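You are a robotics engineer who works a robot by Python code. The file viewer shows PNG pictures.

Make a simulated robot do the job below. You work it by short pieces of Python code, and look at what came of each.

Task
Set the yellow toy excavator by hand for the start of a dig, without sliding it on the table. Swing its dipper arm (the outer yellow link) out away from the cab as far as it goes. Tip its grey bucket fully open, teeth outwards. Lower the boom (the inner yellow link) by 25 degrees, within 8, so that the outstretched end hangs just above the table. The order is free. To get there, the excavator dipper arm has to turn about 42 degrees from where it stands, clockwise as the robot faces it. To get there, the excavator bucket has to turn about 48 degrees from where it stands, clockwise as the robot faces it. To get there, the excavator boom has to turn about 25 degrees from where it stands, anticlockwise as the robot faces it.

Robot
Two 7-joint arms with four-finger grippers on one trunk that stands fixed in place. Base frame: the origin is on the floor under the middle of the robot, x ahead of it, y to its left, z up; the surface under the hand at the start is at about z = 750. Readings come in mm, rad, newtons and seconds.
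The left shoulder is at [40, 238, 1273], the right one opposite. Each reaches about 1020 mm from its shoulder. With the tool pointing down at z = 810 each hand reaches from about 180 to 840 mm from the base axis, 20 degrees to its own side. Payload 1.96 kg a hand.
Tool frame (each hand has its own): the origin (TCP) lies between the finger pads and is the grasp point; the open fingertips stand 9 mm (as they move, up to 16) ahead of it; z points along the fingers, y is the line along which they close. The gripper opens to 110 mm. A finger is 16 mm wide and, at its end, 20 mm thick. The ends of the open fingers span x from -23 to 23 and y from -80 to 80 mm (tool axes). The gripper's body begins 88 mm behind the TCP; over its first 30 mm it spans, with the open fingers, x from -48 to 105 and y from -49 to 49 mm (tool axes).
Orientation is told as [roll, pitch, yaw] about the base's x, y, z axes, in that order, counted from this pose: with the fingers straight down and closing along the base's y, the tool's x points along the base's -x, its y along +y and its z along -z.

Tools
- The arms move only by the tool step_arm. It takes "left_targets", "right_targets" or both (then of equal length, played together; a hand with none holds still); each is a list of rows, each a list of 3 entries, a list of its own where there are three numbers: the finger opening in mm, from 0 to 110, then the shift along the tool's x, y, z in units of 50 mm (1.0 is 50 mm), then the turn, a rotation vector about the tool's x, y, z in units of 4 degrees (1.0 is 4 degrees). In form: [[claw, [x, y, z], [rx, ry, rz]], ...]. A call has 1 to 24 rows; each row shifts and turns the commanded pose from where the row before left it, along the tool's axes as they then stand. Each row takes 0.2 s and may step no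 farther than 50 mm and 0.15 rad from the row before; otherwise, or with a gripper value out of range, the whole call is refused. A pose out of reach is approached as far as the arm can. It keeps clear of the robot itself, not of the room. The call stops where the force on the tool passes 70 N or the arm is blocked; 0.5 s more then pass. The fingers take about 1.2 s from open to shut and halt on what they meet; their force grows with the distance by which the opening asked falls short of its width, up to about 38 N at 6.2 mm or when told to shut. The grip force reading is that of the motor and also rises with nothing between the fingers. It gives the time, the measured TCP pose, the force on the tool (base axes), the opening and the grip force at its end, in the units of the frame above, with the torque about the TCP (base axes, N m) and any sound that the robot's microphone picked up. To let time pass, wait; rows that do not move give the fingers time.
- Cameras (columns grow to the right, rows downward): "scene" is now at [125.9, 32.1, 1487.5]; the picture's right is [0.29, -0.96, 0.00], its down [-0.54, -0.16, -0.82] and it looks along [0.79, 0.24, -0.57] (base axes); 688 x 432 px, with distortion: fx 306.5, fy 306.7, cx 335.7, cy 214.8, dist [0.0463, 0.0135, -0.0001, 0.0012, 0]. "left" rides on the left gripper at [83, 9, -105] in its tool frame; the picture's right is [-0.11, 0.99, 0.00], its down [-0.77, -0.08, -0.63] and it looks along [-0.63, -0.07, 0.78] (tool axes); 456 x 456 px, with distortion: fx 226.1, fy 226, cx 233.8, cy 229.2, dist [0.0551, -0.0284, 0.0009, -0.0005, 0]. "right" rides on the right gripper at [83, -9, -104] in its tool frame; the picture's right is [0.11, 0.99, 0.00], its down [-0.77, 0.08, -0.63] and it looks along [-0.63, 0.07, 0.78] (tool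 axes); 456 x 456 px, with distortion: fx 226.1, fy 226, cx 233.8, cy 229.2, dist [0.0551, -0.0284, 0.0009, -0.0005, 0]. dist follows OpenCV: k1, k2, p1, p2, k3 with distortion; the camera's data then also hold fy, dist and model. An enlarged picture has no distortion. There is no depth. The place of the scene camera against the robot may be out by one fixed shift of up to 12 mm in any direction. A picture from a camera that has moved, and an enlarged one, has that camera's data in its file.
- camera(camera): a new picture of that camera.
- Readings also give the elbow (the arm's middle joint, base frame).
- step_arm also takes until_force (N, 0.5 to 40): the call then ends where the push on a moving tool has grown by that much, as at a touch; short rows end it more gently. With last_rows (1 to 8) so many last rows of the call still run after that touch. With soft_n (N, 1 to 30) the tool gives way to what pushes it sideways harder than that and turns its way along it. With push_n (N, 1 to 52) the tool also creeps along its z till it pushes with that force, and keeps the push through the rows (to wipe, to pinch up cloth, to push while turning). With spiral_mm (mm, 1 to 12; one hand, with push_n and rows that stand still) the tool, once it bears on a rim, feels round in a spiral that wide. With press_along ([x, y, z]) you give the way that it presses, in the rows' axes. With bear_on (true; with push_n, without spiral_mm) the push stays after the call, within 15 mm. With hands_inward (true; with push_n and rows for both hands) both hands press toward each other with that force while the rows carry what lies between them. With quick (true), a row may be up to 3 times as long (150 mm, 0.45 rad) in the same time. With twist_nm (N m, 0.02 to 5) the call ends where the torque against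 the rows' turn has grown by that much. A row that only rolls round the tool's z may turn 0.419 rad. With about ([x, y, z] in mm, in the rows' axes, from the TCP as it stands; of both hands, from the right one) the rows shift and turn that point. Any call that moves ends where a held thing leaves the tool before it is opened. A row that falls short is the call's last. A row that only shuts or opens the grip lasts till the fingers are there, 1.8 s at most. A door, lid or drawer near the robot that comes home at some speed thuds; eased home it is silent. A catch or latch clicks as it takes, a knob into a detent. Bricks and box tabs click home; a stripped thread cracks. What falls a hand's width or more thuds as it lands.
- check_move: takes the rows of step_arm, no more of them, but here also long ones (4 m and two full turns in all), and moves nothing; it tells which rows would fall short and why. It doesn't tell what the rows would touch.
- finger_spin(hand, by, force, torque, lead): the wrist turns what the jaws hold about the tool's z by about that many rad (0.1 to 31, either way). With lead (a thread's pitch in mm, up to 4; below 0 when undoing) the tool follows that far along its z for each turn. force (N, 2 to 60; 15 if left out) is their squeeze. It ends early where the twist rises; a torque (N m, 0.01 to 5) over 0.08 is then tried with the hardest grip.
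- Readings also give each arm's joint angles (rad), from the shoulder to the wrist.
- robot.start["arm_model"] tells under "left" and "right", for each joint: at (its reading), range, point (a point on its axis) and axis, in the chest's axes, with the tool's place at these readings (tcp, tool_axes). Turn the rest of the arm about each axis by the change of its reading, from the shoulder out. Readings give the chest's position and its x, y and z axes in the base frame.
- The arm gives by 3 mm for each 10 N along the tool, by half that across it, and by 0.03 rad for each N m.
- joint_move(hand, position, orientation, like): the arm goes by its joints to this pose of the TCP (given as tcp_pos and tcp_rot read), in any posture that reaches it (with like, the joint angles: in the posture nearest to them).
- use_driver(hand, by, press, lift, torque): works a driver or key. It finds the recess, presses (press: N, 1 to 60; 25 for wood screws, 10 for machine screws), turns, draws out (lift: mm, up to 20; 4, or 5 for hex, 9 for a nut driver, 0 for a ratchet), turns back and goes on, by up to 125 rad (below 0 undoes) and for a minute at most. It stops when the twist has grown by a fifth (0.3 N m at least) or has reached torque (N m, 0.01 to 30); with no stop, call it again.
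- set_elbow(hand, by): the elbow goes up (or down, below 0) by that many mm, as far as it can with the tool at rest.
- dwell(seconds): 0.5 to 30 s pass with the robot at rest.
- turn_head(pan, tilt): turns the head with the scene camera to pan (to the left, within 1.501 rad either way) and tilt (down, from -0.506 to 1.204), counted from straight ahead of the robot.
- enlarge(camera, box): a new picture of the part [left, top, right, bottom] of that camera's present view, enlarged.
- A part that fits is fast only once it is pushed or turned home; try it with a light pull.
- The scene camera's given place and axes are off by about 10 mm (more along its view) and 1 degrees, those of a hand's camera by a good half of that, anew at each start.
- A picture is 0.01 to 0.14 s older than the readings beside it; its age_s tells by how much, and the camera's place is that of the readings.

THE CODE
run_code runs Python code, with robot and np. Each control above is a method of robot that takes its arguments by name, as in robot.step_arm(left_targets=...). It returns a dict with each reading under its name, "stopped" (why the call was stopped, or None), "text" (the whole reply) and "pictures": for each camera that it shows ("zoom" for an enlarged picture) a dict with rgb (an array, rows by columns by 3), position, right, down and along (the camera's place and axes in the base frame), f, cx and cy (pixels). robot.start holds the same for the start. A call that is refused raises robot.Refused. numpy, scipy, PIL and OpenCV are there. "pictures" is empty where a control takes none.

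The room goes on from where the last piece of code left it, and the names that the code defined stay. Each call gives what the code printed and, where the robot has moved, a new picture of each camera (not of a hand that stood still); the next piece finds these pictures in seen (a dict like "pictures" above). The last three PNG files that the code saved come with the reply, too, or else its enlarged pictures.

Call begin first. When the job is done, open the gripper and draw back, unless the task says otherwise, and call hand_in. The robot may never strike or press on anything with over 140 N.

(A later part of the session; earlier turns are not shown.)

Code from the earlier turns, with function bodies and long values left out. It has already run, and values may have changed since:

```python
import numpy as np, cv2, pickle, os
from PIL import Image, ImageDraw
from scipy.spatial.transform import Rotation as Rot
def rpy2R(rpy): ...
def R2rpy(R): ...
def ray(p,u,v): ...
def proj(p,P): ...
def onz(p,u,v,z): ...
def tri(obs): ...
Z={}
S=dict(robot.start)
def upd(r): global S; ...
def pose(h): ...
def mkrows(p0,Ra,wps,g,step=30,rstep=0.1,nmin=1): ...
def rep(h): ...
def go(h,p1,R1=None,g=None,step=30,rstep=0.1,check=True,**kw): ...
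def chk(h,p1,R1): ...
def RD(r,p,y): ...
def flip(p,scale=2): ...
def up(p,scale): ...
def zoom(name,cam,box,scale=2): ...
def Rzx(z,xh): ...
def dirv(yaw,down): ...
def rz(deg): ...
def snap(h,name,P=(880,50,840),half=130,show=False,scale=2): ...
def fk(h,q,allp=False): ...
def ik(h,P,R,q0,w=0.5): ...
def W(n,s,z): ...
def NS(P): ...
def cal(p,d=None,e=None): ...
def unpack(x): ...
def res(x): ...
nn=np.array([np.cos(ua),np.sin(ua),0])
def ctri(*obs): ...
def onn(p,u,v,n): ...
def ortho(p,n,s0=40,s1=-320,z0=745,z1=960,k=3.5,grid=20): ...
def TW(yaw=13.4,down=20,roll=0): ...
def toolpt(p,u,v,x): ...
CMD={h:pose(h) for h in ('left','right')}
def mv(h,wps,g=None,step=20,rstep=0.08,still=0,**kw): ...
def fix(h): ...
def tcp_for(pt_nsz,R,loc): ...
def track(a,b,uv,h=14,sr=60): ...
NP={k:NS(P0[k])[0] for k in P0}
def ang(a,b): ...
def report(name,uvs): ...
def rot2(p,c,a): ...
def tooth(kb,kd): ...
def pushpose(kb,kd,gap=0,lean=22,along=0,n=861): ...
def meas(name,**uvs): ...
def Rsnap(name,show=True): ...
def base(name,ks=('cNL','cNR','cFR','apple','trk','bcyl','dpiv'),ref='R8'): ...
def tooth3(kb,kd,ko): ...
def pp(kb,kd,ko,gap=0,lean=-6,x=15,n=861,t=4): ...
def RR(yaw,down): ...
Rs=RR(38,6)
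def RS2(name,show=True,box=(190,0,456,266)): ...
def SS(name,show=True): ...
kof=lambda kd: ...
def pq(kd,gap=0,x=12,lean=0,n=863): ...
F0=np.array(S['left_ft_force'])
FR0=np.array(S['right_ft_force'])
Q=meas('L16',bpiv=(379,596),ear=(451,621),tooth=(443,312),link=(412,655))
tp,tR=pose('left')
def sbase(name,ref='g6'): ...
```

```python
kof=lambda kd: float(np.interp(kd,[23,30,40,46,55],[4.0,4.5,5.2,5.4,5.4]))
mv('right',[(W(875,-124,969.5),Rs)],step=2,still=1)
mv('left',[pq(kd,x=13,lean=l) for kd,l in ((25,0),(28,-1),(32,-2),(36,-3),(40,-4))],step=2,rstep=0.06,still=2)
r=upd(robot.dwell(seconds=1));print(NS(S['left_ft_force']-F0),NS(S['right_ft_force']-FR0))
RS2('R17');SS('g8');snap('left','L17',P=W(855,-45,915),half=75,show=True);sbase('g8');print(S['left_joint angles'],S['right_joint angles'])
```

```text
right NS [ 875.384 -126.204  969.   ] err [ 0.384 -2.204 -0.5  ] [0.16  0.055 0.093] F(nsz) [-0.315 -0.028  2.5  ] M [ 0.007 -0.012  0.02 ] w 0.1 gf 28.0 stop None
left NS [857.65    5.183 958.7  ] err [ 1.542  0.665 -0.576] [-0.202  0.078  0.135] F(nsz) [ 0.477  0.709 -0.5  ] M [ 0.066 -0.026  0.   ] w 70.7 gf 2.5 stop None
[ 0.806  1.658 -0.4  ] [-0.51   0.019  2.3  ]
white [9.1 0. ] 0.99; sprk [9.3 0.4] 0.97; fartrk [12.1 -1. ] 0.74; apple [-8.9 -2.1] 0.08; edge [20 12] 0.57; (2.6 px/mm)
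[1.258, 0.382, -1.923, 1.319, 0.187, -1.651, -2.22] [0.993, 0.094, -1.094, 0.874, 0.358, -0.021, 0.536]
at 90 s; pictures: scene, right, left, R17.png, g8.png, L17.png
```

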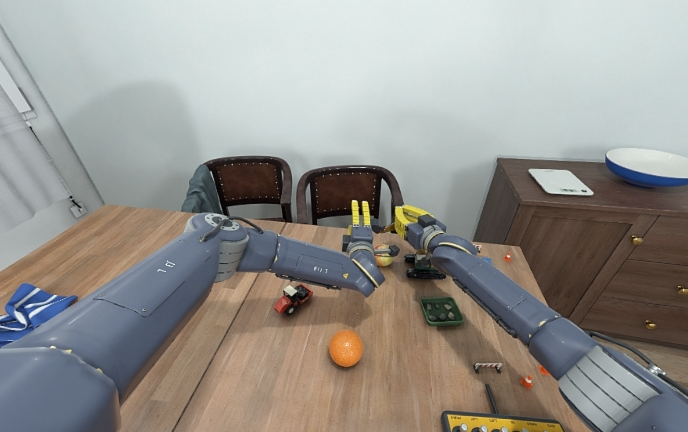

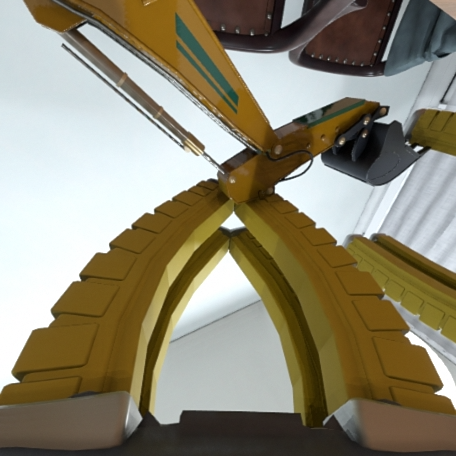

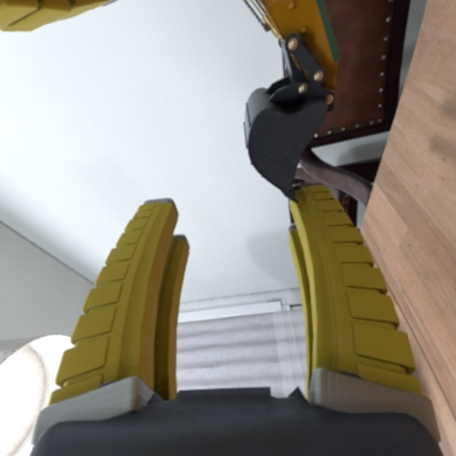

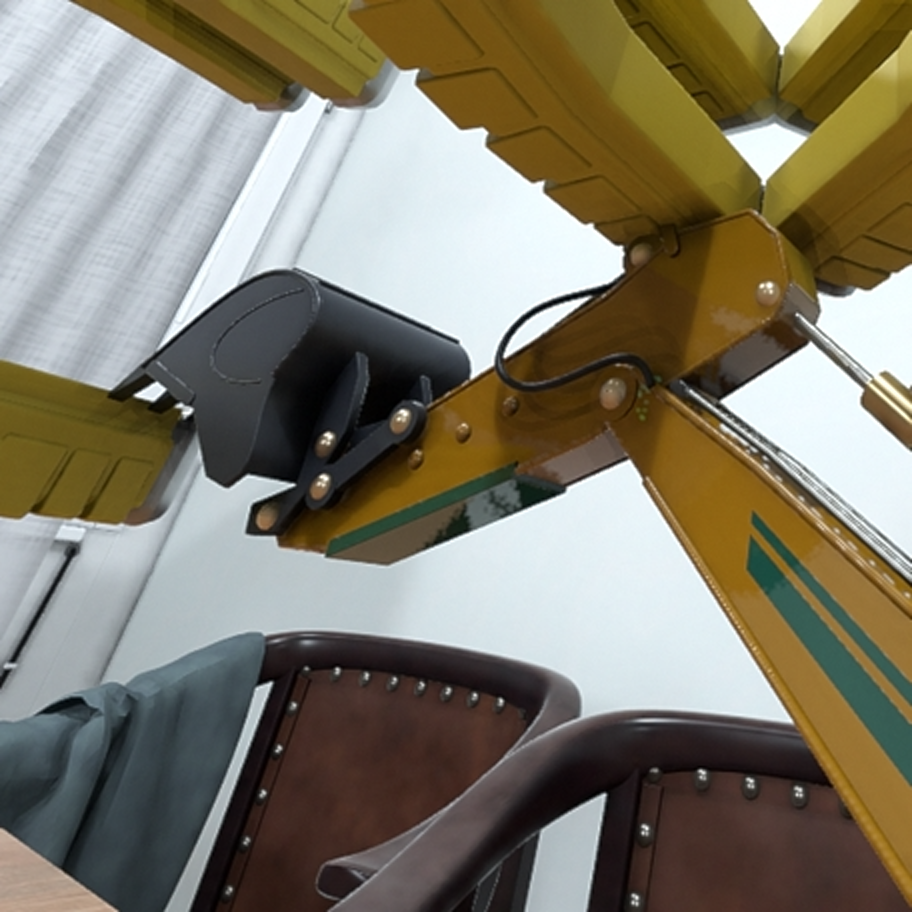

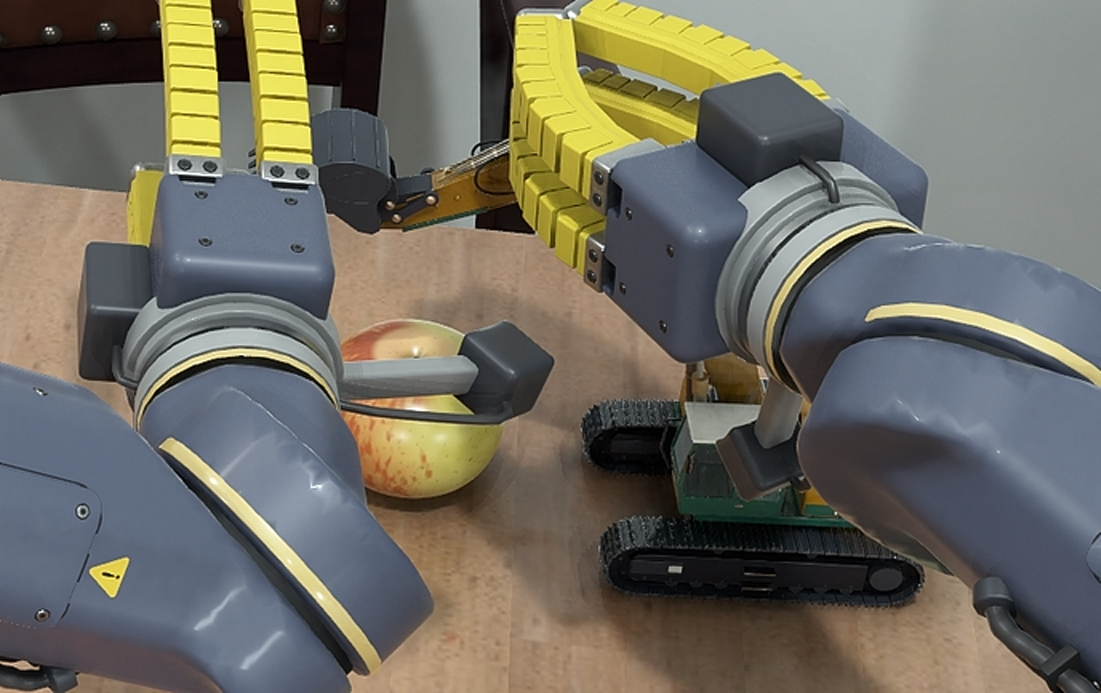

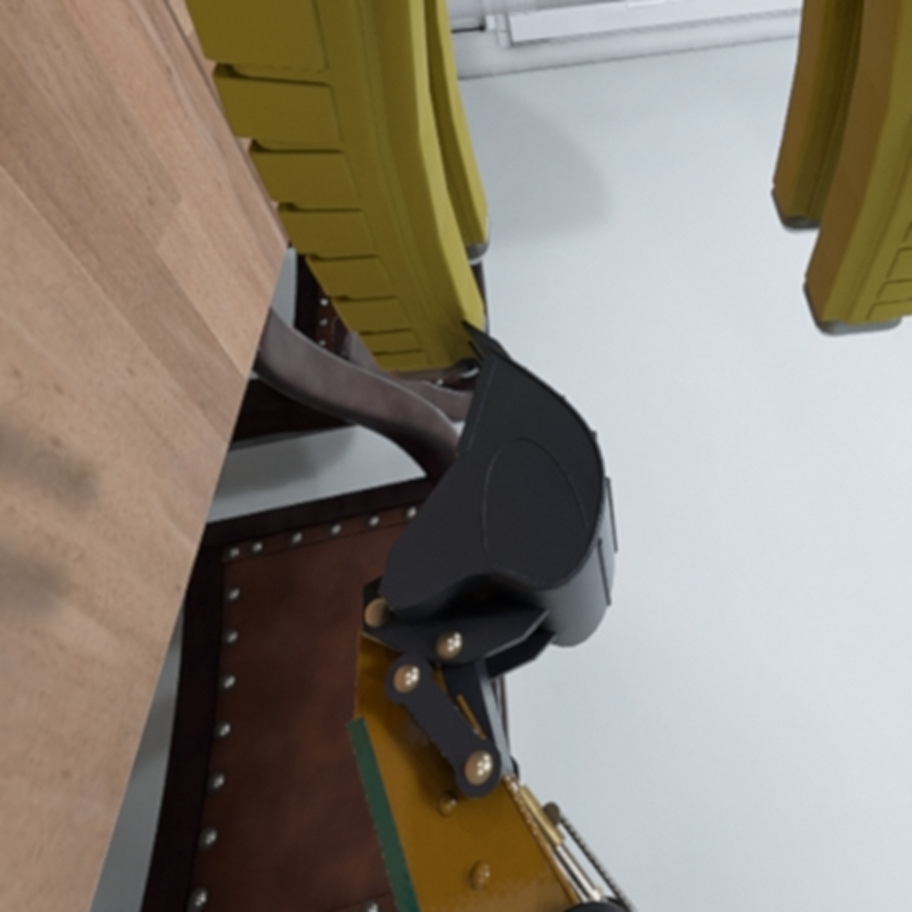

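```python
Q=meas('L17',bpiv=(375,612),ear=(449,644),tooth=(463,320),link=(406,677))
tp,tR=pose('left');print('tooth in tool',tR.T@(W(*Q['tooth'])-tp))
meas('R17',dtop=(768,293),dpiv=(612,393),bpiv=(265,517),ear=(325,443),tooth=(108,394))
print(ctri(('L17',375,612),('R17',265,517)),ctri(('L17',449,644),('R17',325,443)),ctri(('L17',463,320),('R17',108,394)))
```

```text
bpiv [862.    -54.656 905.53 ] d [ 2.152 11.609 46.957]
ear [862.    -61.246 916.032] d [ 2.175 -5.976 51.9  ]
tooth [855.3    -9.065 921.245] d [  2.944  48.145 110.306]
link [861.8   -64.013 910.2  ] d [ 2.198  6.278 42.077]
  bpiv ear abs turn 95.3 len 12.4 / 12.3
  bpiv tooth abs turn 98.3 len 48.2 / 48.5
  ear tooth abs turn 97.8 len 52.4 / 53.2
tooth in tool [17.912 35.785 -3.59 ]
dtop [ 863.8   -134.39   933.537] d [  1.246 -30.735   0.752]
dpiv [ 861.7   -114.903  920.604] d [  1.185 -17.646  10.351]
bpiv [862.    -56.885 903.119] d [ 2.152  9.38  44.546]
ear [862.    -63.654 913.511] d [ 2.175 -8.384 49.379]
tooth [855.3  -10.52 919.05] d [  2.944  46.69  108.111]
  dpiv bpiv abs turn 42.3 len 60.6 / 60.3
  dtop bpiv abs turn 41.8 len 83.3 / 83.1
  bpiv ear abs turn 96.3 len 12.4 / 12.3
  bpiv tooth abs turn 98.2 len 49.0 / 48.5
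  ear tooth abs turn 98.0 len 53.4 / 53.2
(array([864.712, -53.487, 903.92 ]), array([0.758, 0.758])) (array([864.837, -60.219, 914.681]), array([0.767, 0.767])) (array([857.223,  -7.081, 920.173]), array([0.77, 0.77]))
at 90 s; pictures: none, as the robot has not moved
```

```python
D1=np.array([-113.5,921.5]);T1=np.array([-8.8,921.0])
tp,tR=pose('left');cp,cR=CMD['left']
def arc(a,roll):
    # move the commanded pose so that the contact point follows the teeth's arc by a degrees about the dipper pin
    T=rot2(T1,D1,a);c0=W(862,*T1);c1=W(862,*T)
    Rr=Rot.from_rotvec(nn*np.radians(roll)).as_matrix()
    return c1+Rr@(cp-c0),Rr@cR
mv('left',[arc(a,-0.5*a) for a in (2,4,6,8)],step=1.5,rstep=0.06,still=2)
r=upd(robot.dwell(seconds=1));print(NS(S['left_ft_force']-F0),NS(S['right_ft_force']-FR0))
RS2('R18');SS('g9');snap('left','L18',P=W(855,-45,925),half=75,show=True);sbase('g9')
```

```text
left NS [857.28    7.944 972.5  ] err [ 1.172  1.738 -0.33 ] [-0.117 -0.068  0.14 ] F(nsz) [-0.713  0.89   0.   ] M [ 0.1   -0.013 -0.03 ] w 70.7 gf 2.7 stop None
[ 0.848  2.265 -1.1  ] [-0.435 -0.102  0.6  ]
white [11.   0.1] 0.99; sprk [10.9  0.5] 0.96; fartrk [9.7 1. ] 0.8; apple [-20 -10] 0.7; edge [ 9.6 -7.3] 0.59; (2.6 px/mm)
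at 94 s; pictures: scene, left, R18.png, g9.png, L18.png
```

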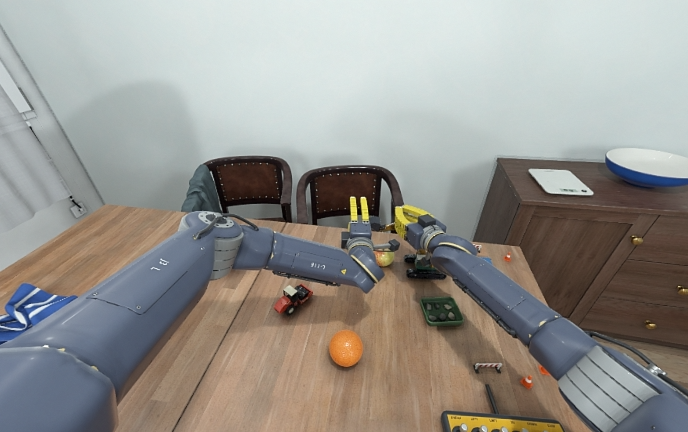

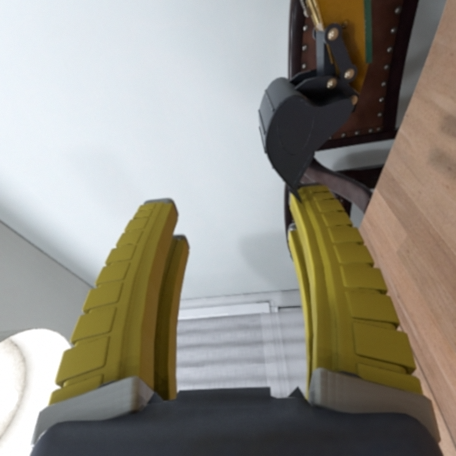

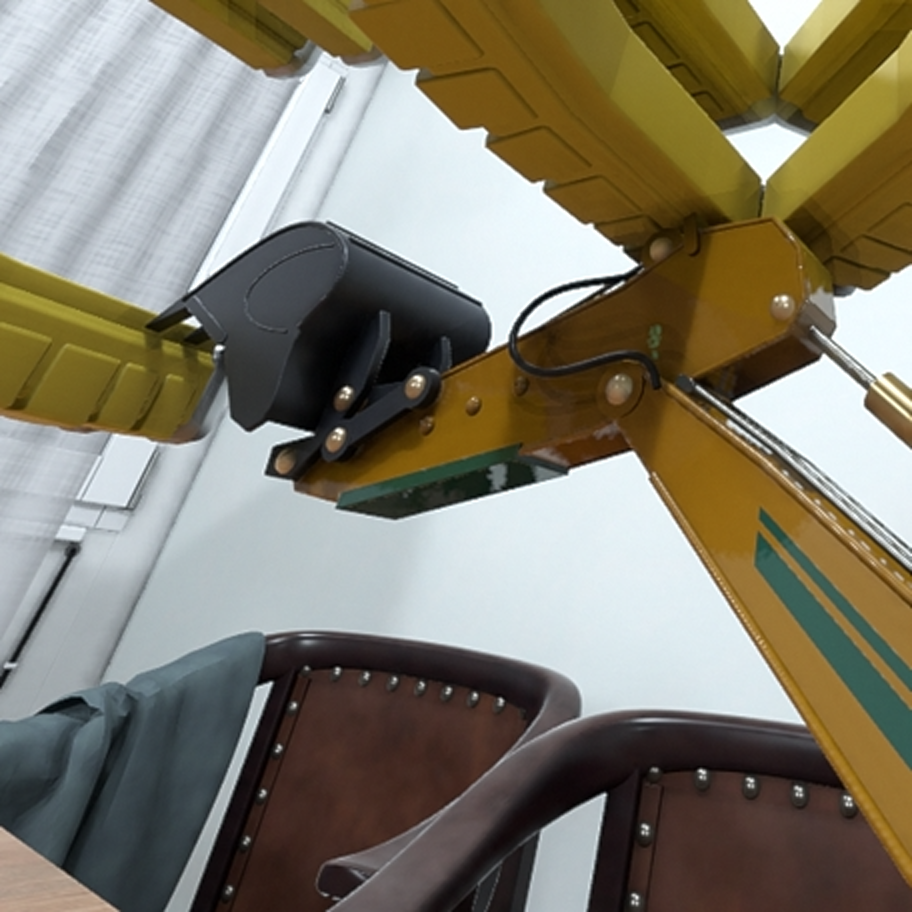

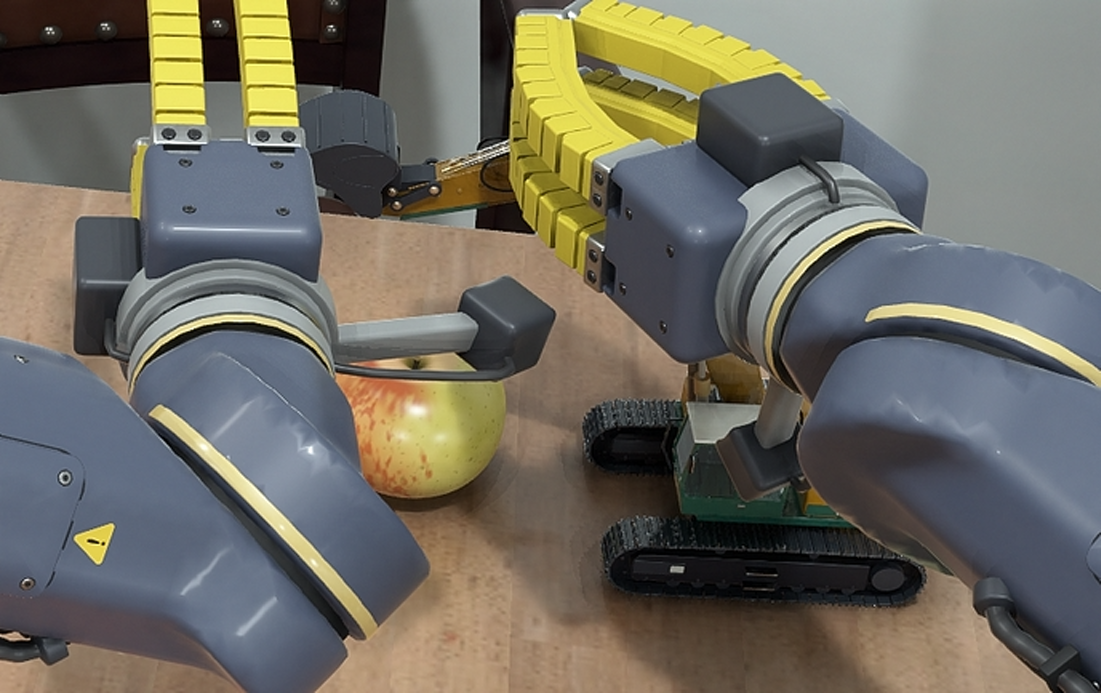

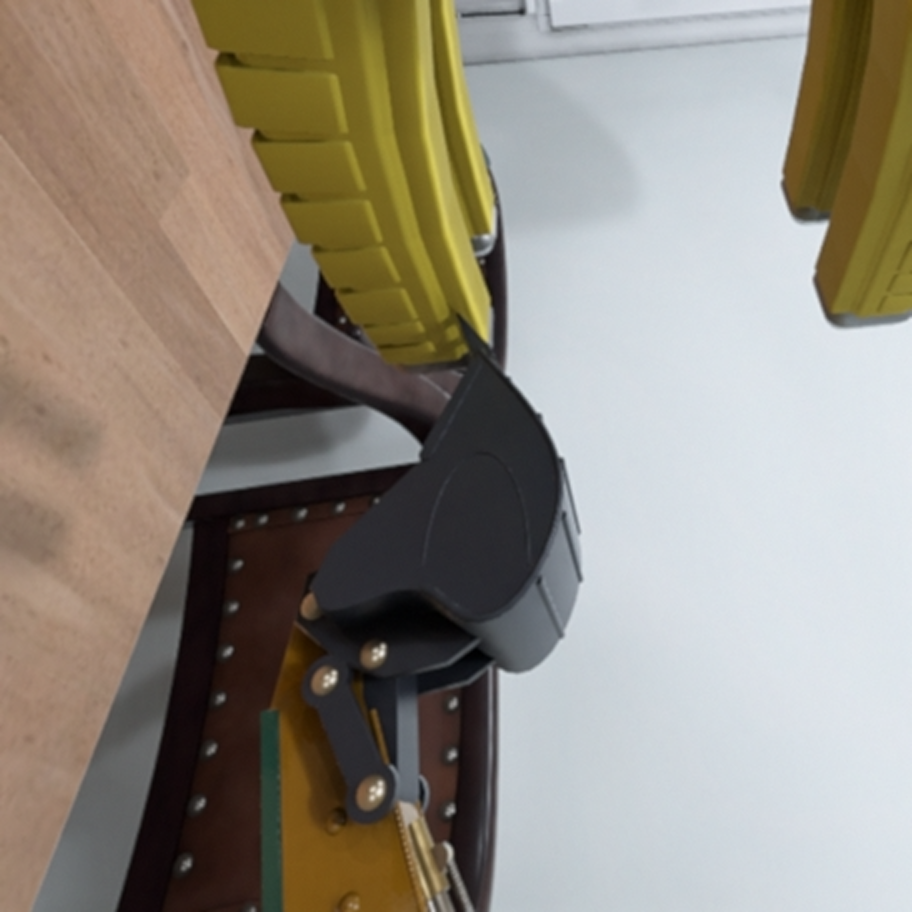

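```python
NP.update(dpiv=862.5,bpiv=863.3,ear=863.3,link=863,tooth=856.5,dtop=864.3,dcyl=864.3)
Q=meas('L18',bpiv=(310,606),ear=(373,654),tooth=(456,313),link=(325,680))
tp,tR=pose('left');print('tooth in tool',tR.T@(W(*Q['tooth'])-tp))
meas('R18',dtop=(782,307),dpiv=(617,389),bpiv=(286,462),ear=(345,397),tooth=(146,327))
print(ctri(('L18',310,606),('R18',286,462)),ctri(('L18',373,654),('R18',345,397)),ctri(('L18',456,313),('R18',146,327)))
cp,cR=CMD['left']
mv('left',[(cp+W(0,0,-4),cR),(cp+W(0,-10,-4),cR)],step=2,still=2)
snap('left','L19',P=W(855,-45,925),half=75,show=True);RS2('R19')
```

```text
bpiv [863.3   -54.118 911.944] d [ 3.452 12.147 53.371]
ear [863.3   -61.802 921.839] d [ 3.475 -6.532 57.706]
tooth [856.5    -8.827 932.405] d [  4.144  48.383 121.466]
link [863.    -63.999 915.857] d [ 3.398  6.292 47.734]
  bpiv ear abs turn 101.0 len 12.5 / 12.3
  bpiv tooth abs turn 103.5 len 49.7 / 48.5
  ear tooth abs turn 103.4 len 54.0 / 53.2
tooth in tool [18.36  39.384 -2.152]
dtop [ 864.3   -136.328  931.661] d [  1.746 -32.674  -1.124]
dpiv [ 862.5   -114.949  921.205] d [  1.985 -17.691  10.952]
bpiv [863.3   -54.558 910.691] d [ 3.452 11.707 52.117]
ear [863.3   -62.288 920.458] d [ 3.475 -7.018 56.325]
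tooth [856.5    -8.128 931.525] d [  4.144  49.083 120.586]
  dpiv bpiv abs turn 49.2 len 61.3 / 60.3
  dtop bpiv abs turn 48.9 len 84.4 / 83.1
  bpiv ear abs turn 101.5 len 12.5 / 12.3
  bpiv tooth abs turn 103.4 len 50.9 / 48.5
  ear tooth abs turn 103.6 len 55.3 / 53.2
(array([864.243, -53.6  , 911.131]), array([0.416, 0.416])) (array([864.314, -61.315, 921.061]), array([0.465, 0.465])) (array([856.749,  -8.27 , 931.908]), array([0.477, 0.477]))
left NS [856.458  -1.113 967.8  ] err [ 0.351  2.681 -1.03 ] [ 0.119 -0.054  0.023] F(nsz) [-0.287  1.816 -1.3  ] M [0.06  0.037 0.01 ] w 70.7 gf 2.7 stop None
at 96 s; pictures: scene, left, L19.png, R19.png
```

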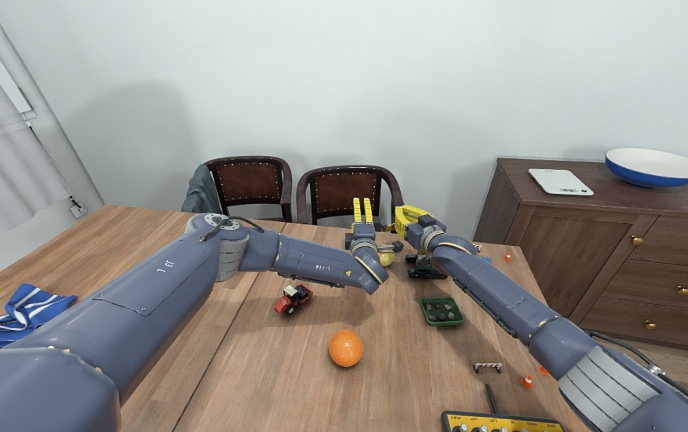

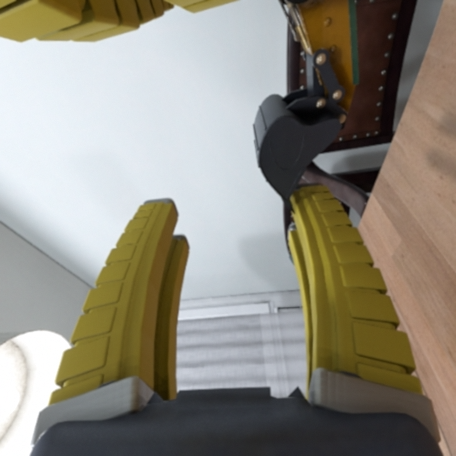

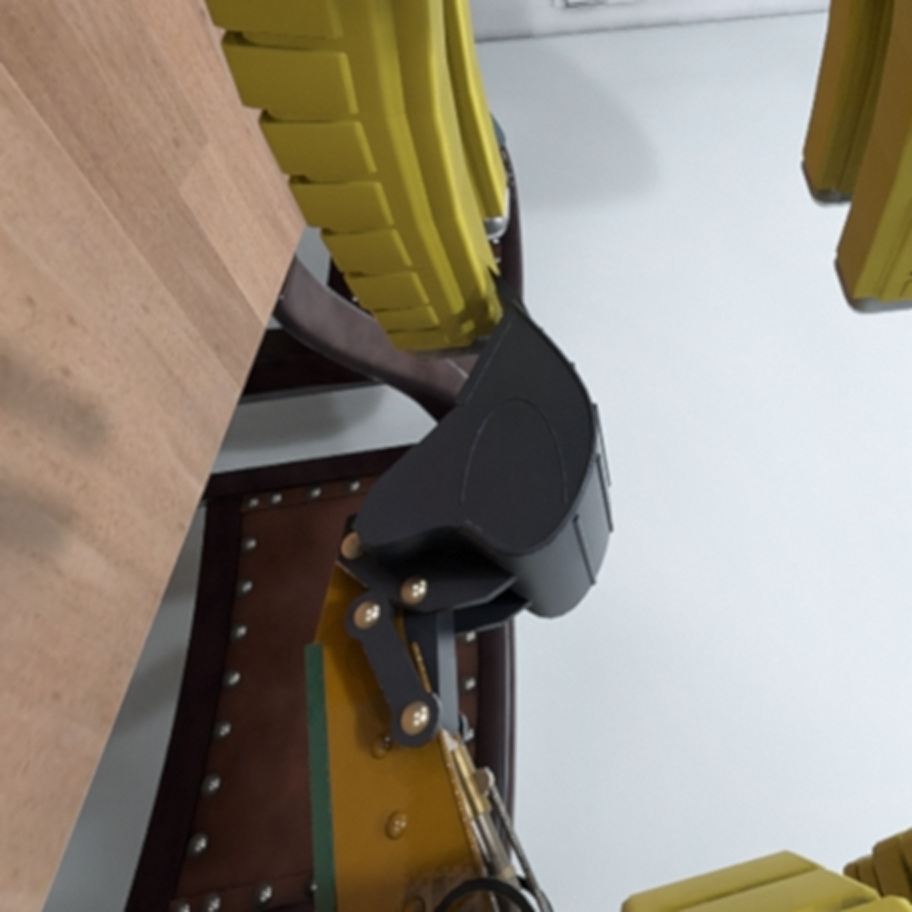

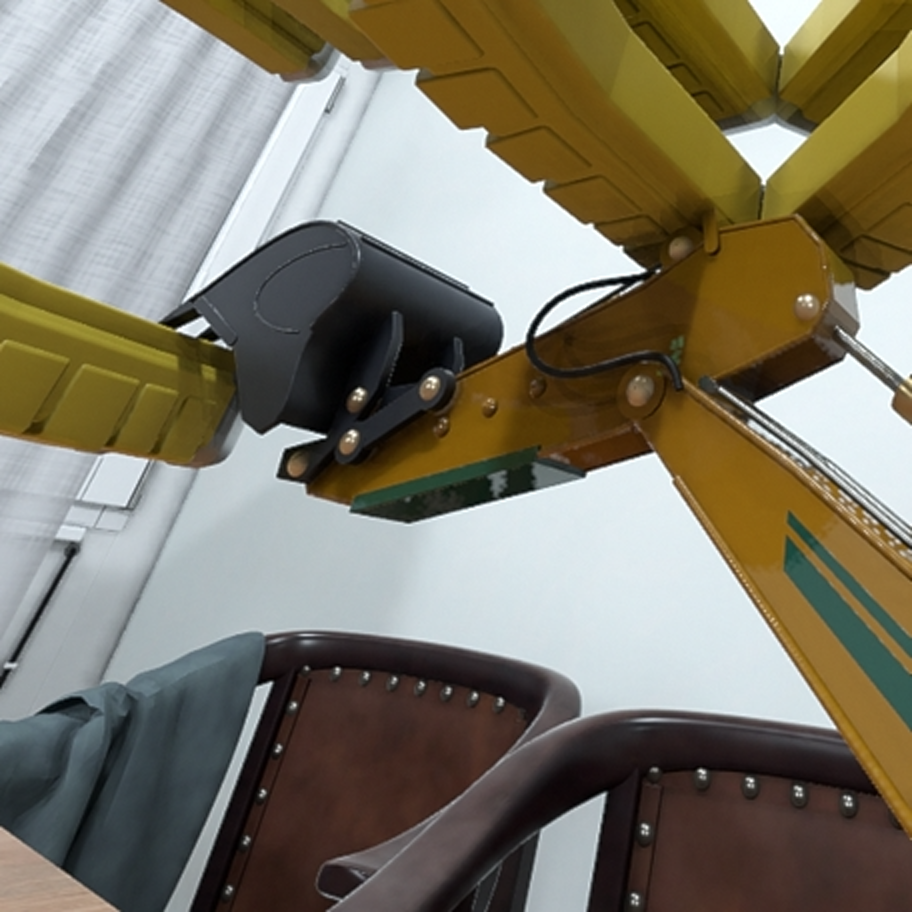

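```python
SS('g10');sbase('g10')
Q=meas('L19',bpiv=(351,546),ear=(414,590),tooth=(490,266),link=(367,613))
tp,tR=pose('left');print('tooth in tool',tR.T@(W(*Q['tooth'])-tp))
meas('R19',dtop=(806,307),dpiv=(640,389),bpiv=(297,465),ear=(357,399),tooth=(158,324))
print(ctri(('L19',351,546),('R19',297,465)),ctri(('L19',414,590),('R19',357,399)))
print('white now',onn(cal(Z['g10']),667+11,568,827.5), 'g6',onn(cal(Z['g6']),667,568,827.5), 's0',onn(cal(Z['s0']),364,336,827.5))
```

```text
white [20  1] 0.95; sprk [20  1] 0.97; fartrk [20  1] 0.76; apple [-9.9  2. ] 0.78; edge [-9.6  4.9] 0.49; (2.6 px/mm)
bpiv [863.3   -58.115 911.899] d [ 3.452  8.15  53.325]
ear [863.3   -65.717 921.778] d [  3.475 -10.447  57.645]
tooth [856.5  -12.64 932.75] d [  4.144  44.571 121.812]
link [863.    -67.763 915.64 ] d [ 3.398  2.528 47.517]
  bpiv ear abs turn 100.8 len 12.5 / 12.3
  bpiv tooth abs turn 103.9 len 50.0 / 48.5
  ear tooth abs turn 103.8 len 54.2 / 53.2
tooth in tool [12.894 34.558 -0.914]
dtop [ 864.3   -139.807  931.421] d [  1.746 -36.153  -1.365]
dpiv [ 862.5   -118.683  921.112] d [  1.985 -21.425  10.859]
bpiv [863.3   -57.584 910.278] d [ 3.452  8.682 51.705]
ear [863.3   -65.415 920.079] d [  3.475 -10.145  55.946]
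tooth [856.5   -11.841 931.888] d [  4.144  45.369 120.949]
  dpiv bpiv abs turn 49.0 len 62.1 / 60.3
  dtop bpiv abs turn 48.8 len 84.9 / 83.1
  bpiv ear abs turn 101.8 len 12.5 / 12.3
  bpiv tooth abs turn 104.5 len 50.6 / 48.5
  ear tooth abs turn 104.5 len 54.9 / 53.2
(array([863.936, -57.455, 910.917]), array([0.75, 0.75])) (array([864.088, -65.062, 920.832]), array([0.761, 0.761]))
white now [ 827.5   -184.304  765.614] g6 [ 827.5   -180.093  765.339] s0 [ 827.5   -179.709  764.719]
at 96 s; pictures: g10.png
```

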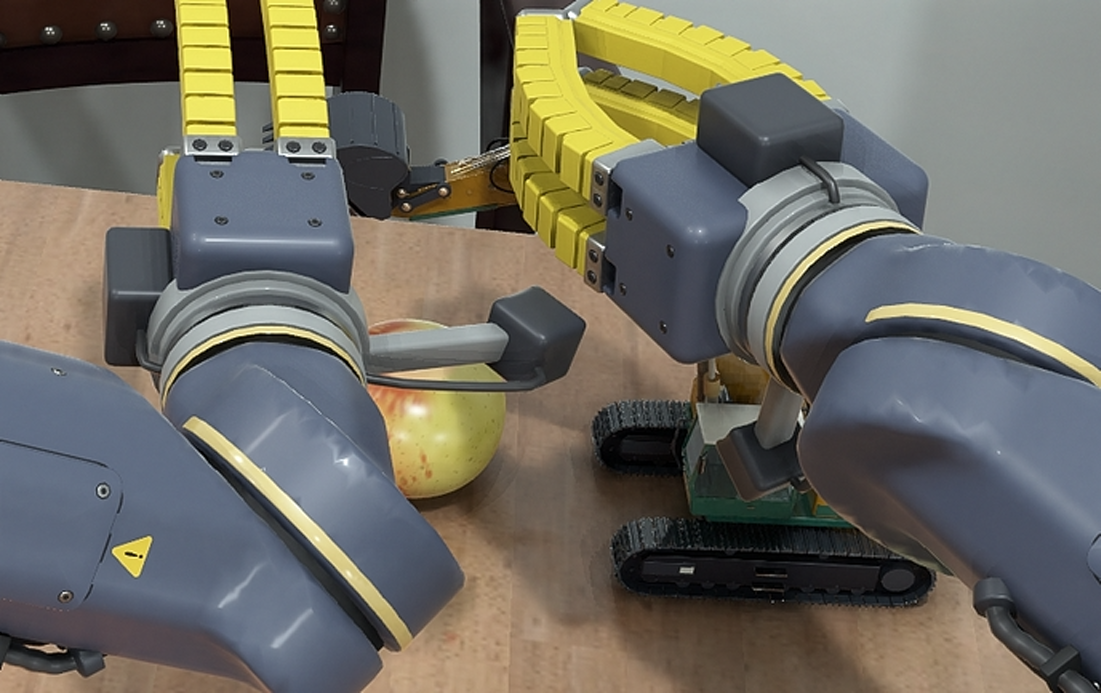

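```python
def sbase(name,ref='g10'):
    for k,uv in dict(white=(687,569),sprk=(896,580),fartrk=(615,441)).items():
        u2,c=track(Z[ref],Z[name],uv,h=14,sr=35);print(k,np.round(u2-uv,1),round(float(c),2),end='; ')
    print('(2.6 px/mm; start is at -21)')
r=upd(robot.dwell(seconds=1));FL=np.array(S['left_ft_force']);FR=np.array(S['right_ft_force']);print(NS(FL),NS(FR))
cp,cR=CMD['left']
mv('left',[(cp+W(0,-1,7),cR)],step=1.2,still=2)
r=upd(robot.dwell(seconds=1));print(NS(S['left_ft_force']-FL),NS(S['right_ft_force']-FR))
RS2('R20');SS('g11');snap('left','L20',P=W(855,-45,930),half=75,show=True);sbase('g11')
```

```text
[-0.315 -0.028 -0.4  ] [0.218 0.051 0.   ]
left NS [858.075  -2.526 975.6  ] err [ 1.967  2.268 -0.23 ] [-0.062 -0.051  0.083] F(nsz) [ 0.144  0.171 -1.   ] M [0.032 0.003 0.   ] w 70.7 gf 2.7 stop None
[ 0.269 -0.167  0.3  ] [-0.343  0.287  0.4  ]
white [ 0.3 -0.3] 0.97; sprk [ 0.4 -0. ] 0.99; fartrk [ 1.1 -0.5] 0.91; (2.6 px/mm; start is at -21)
at 100 s; pictures: scene, left, R20.png, g11.png, L20.png
```

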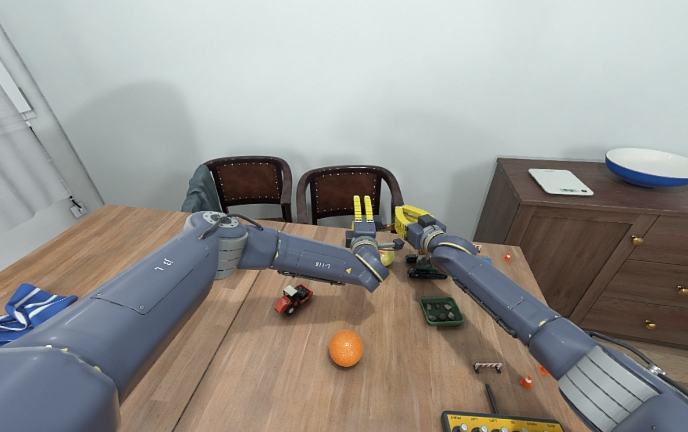

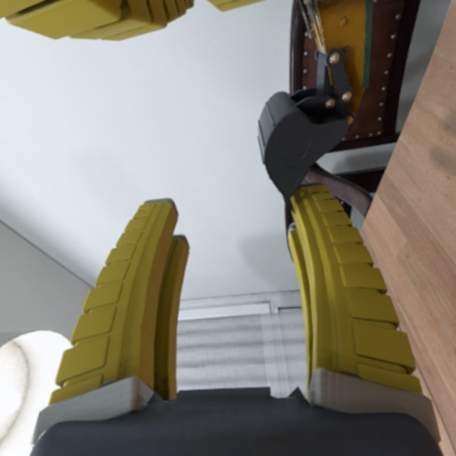

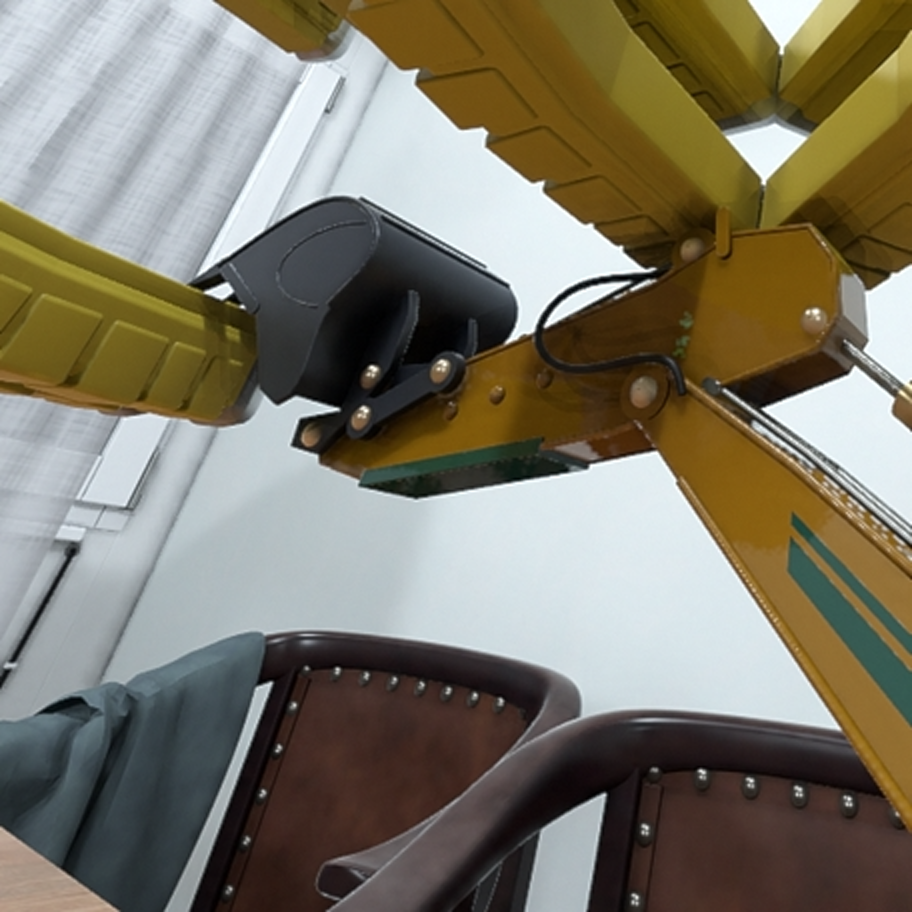

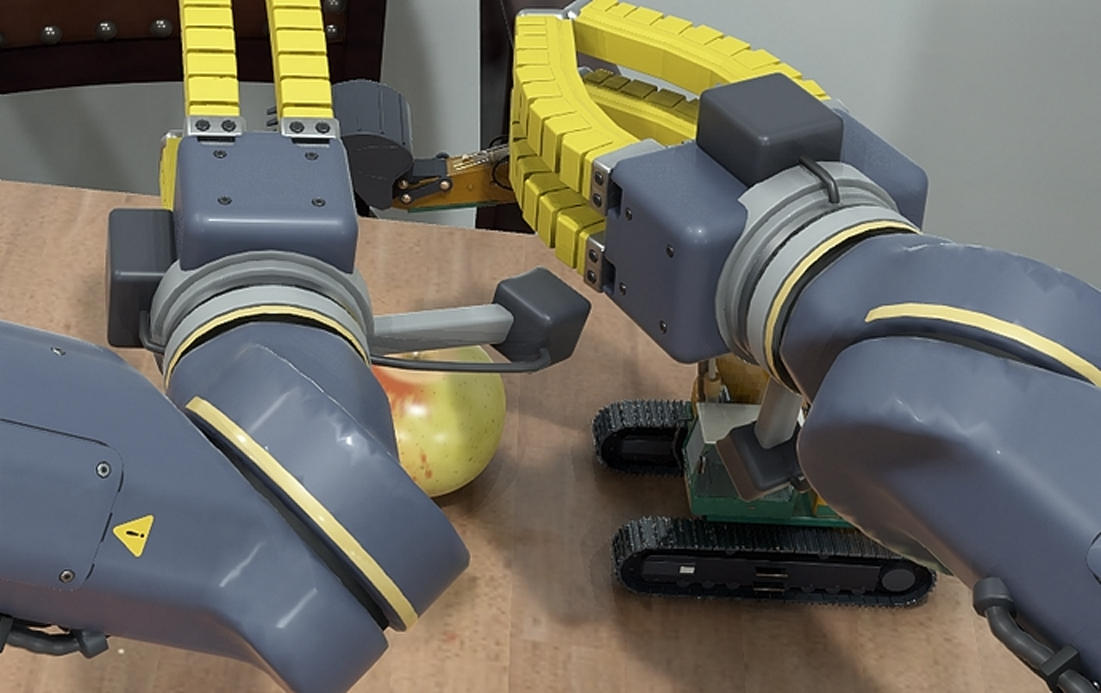

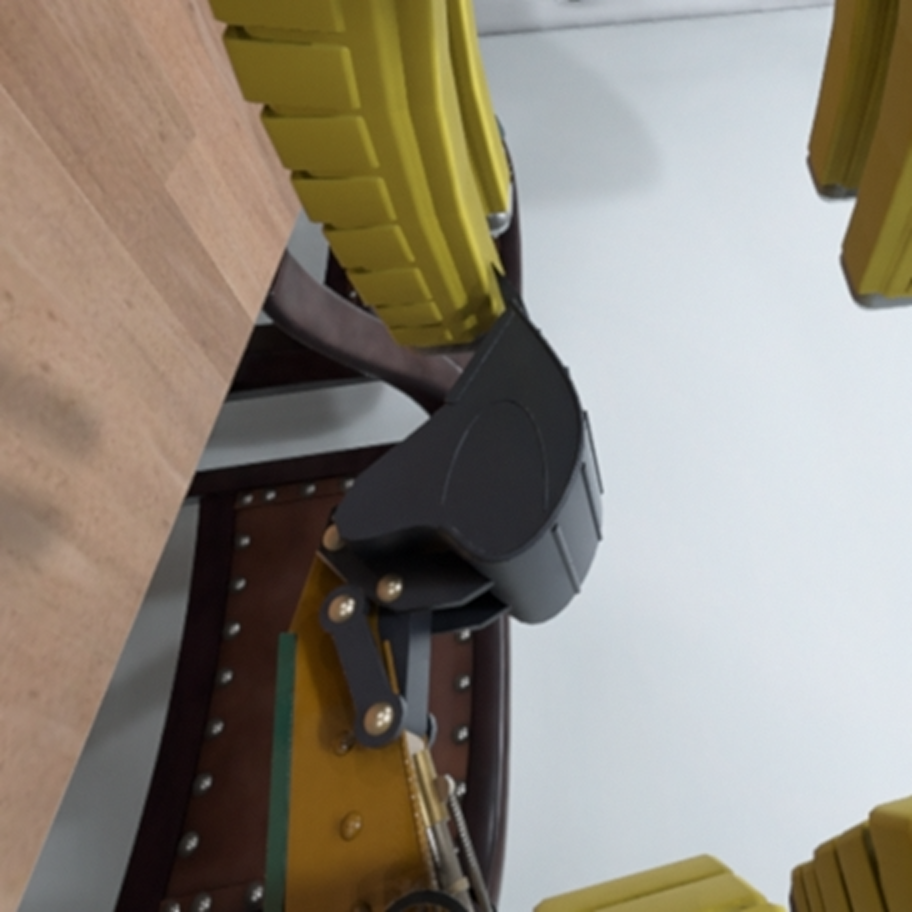

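```python
meas('R20',dtop=(813,320),dpiv=(643,391),bpiv=(311,435),ear=(371,375),tooth=(187,285))
cp,cR=CMD['left']
mv('left',[(cp+W(0,-1,5),cR)],step=1.0,still=2)
r=upd(robot.dwell(seconds=1));print(NS(S['left_ft_force']-FL),NS(S['right_ft_force']-FR))
RS2('R21');SS('g12');sbase('g12')
```

```text
dtop [ 864.3   -140.791  929.802] d [  1.746 -37.136  -2.984]
dpiv [ 862.5   -119.11   920.945] d [  1.985 -21.852  10.692]
bpiv [863.3   -57.925 914.715] d [ 3.452  8.34  56.142]
ear [863.3   -66.444 923.829] d [  3.475 -11.174  59.697]
tooth [856.5   -14.418 939.449] d [  4.144  42.792 128.51 ]
  dpiv bpiv abs turn 53.2 len 61.5 / 60.3
  dtop bpiv abs turn 52.9 len 84.2 / 83.1
  bpiv ear abs turn 106.2 len 12.5 / 12.3
  bpiv tooth abs turn 108.9 len 50.0 / 48.5
  ear tooth abs turn 108.8 len 54.3 / 53.2
left NS [857.88   -4.638 979.3  ] err [ 1.772  1.156 -1.53 ] [ 0.064 -0.071  0.081] F(nsz) [-0.014  1.237 -1.1  ] M [0.007 0.029 0.   ] w 70.7 gf 2.6 stop None
[ 0.185  0.778 -0.6  ] [ 0.097 -0.023  0.3  ]
white [ 1.  -1.2] 0.98; sprk [1.1 0. ] 0.99; fartrk [ 2.4 -1.2] 0.89; (2.6 px/mm; start is at -21)
at 103 s; pictures: scene, left, R21.png, g12.png
```

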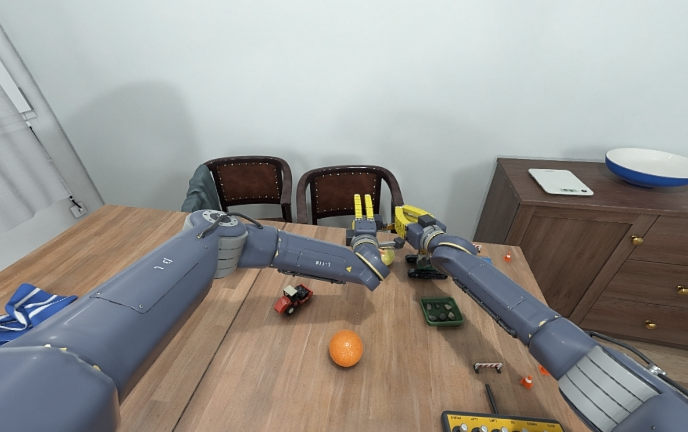

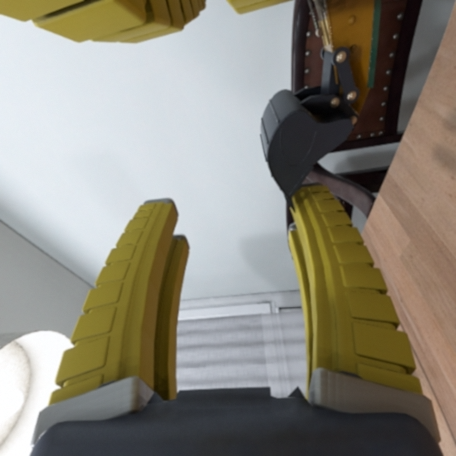

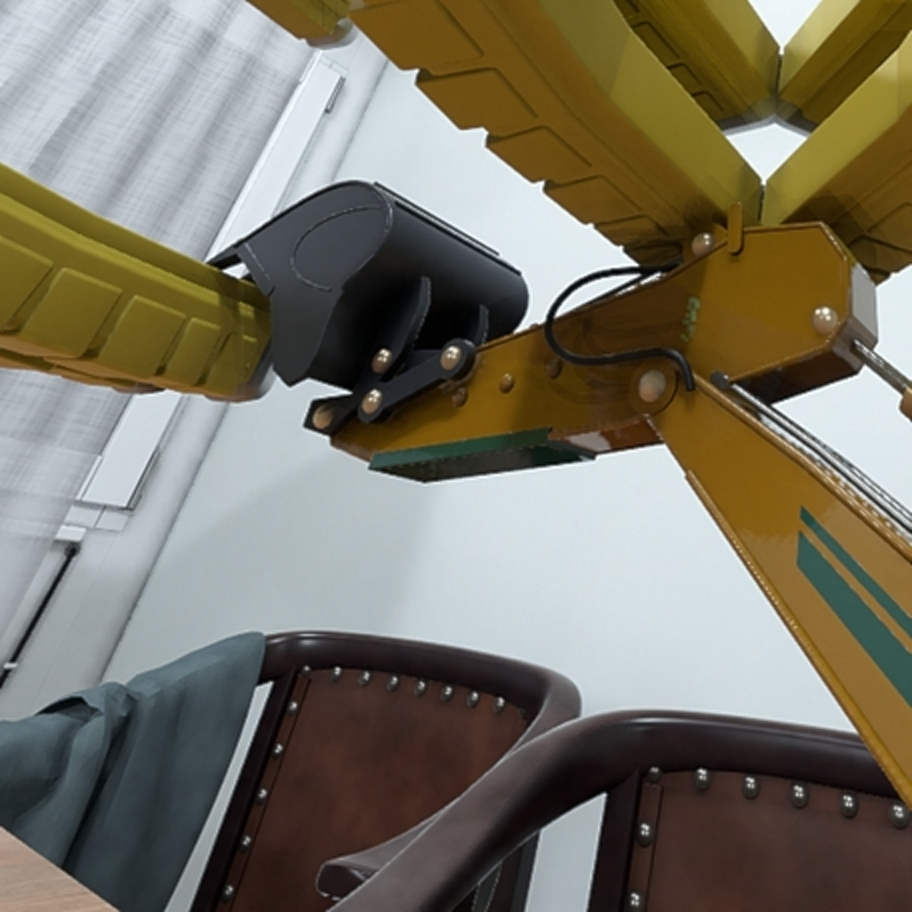

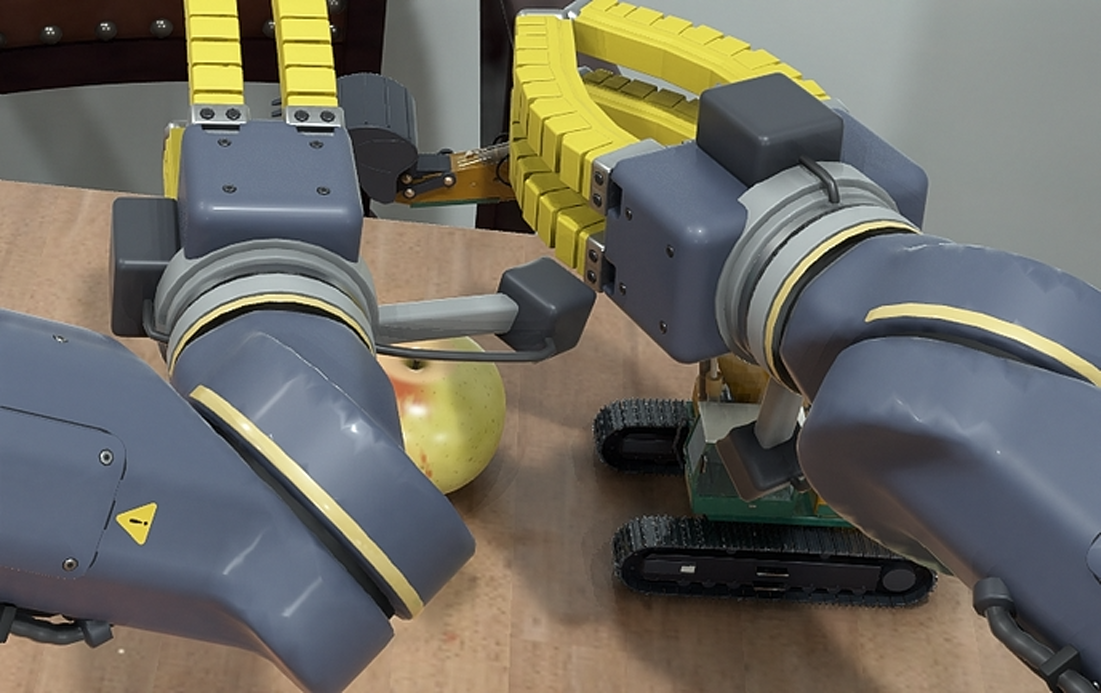

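```python
meas('R21',dtop=(824,320),dpiv=(651,386),bpiv=(322,417),ear=(382,359),tooth=(207,263))
cp,cR=CMD['left']
mv('left',[(cp+W(0,0,4),cR)],step=1.0,still=2)
r=upd(robot.dwell(seconds=1));print(NS(S['left_ft_force']-FL),NS(S['right_ft_force']-FR))
RS2('R22');SS('g13');sbase('g13')
```

```text
dtop [ 864.3   -142.142  929.737] d [  1.746 -38.487  -3.048]
dpiv [ 862.5   -120.085  921.557] d [  1.985 -22.827  11.304]
bpiv [863.3   -58.729 917.42 ] d [ 3.452  7.536 58.847]
ear [863.3   -67.509 926.325] d [  3.475 -12.239  62.192]
tooth [856.5   -17.166 943.711] d [  4.144  40.045 132.772]
  dpiv bpiv abs turn 55.2 len 61.5 / 60.3
  dtop bpiv abs turn 54.9 len 84.3 / 83.1
  bpiv ear abs turn 107.8 len 12.5 / 12.3
  bpiv tooth abs turn 111.6 len 49.2 / 48.5
  ear tooth abs turn 111.1 len 53.3 / 53.2
left NS [857.945  -3.934 983.9  ] err [ 1.837  1.86  -0.93 ] [ 0.064 -0.071  0.081] F(nsz) [-0.523  1.255 -0.9  ] M [0.065 0.015 0.01 ] w 70.7 gf 2.5 stop None
[ 0.445  1.436 -0.7  ] [-0.023 -0.097  0.3  ]
white [ 1.9 -3. ] 0.97; sprk [1.6 0. ] 0.99; fartrk [ 4. -4.] 0.86; (2.6 px/mm; start is at -21)
at 105 s; pictures: scene, left, R22.png, g13.png
```

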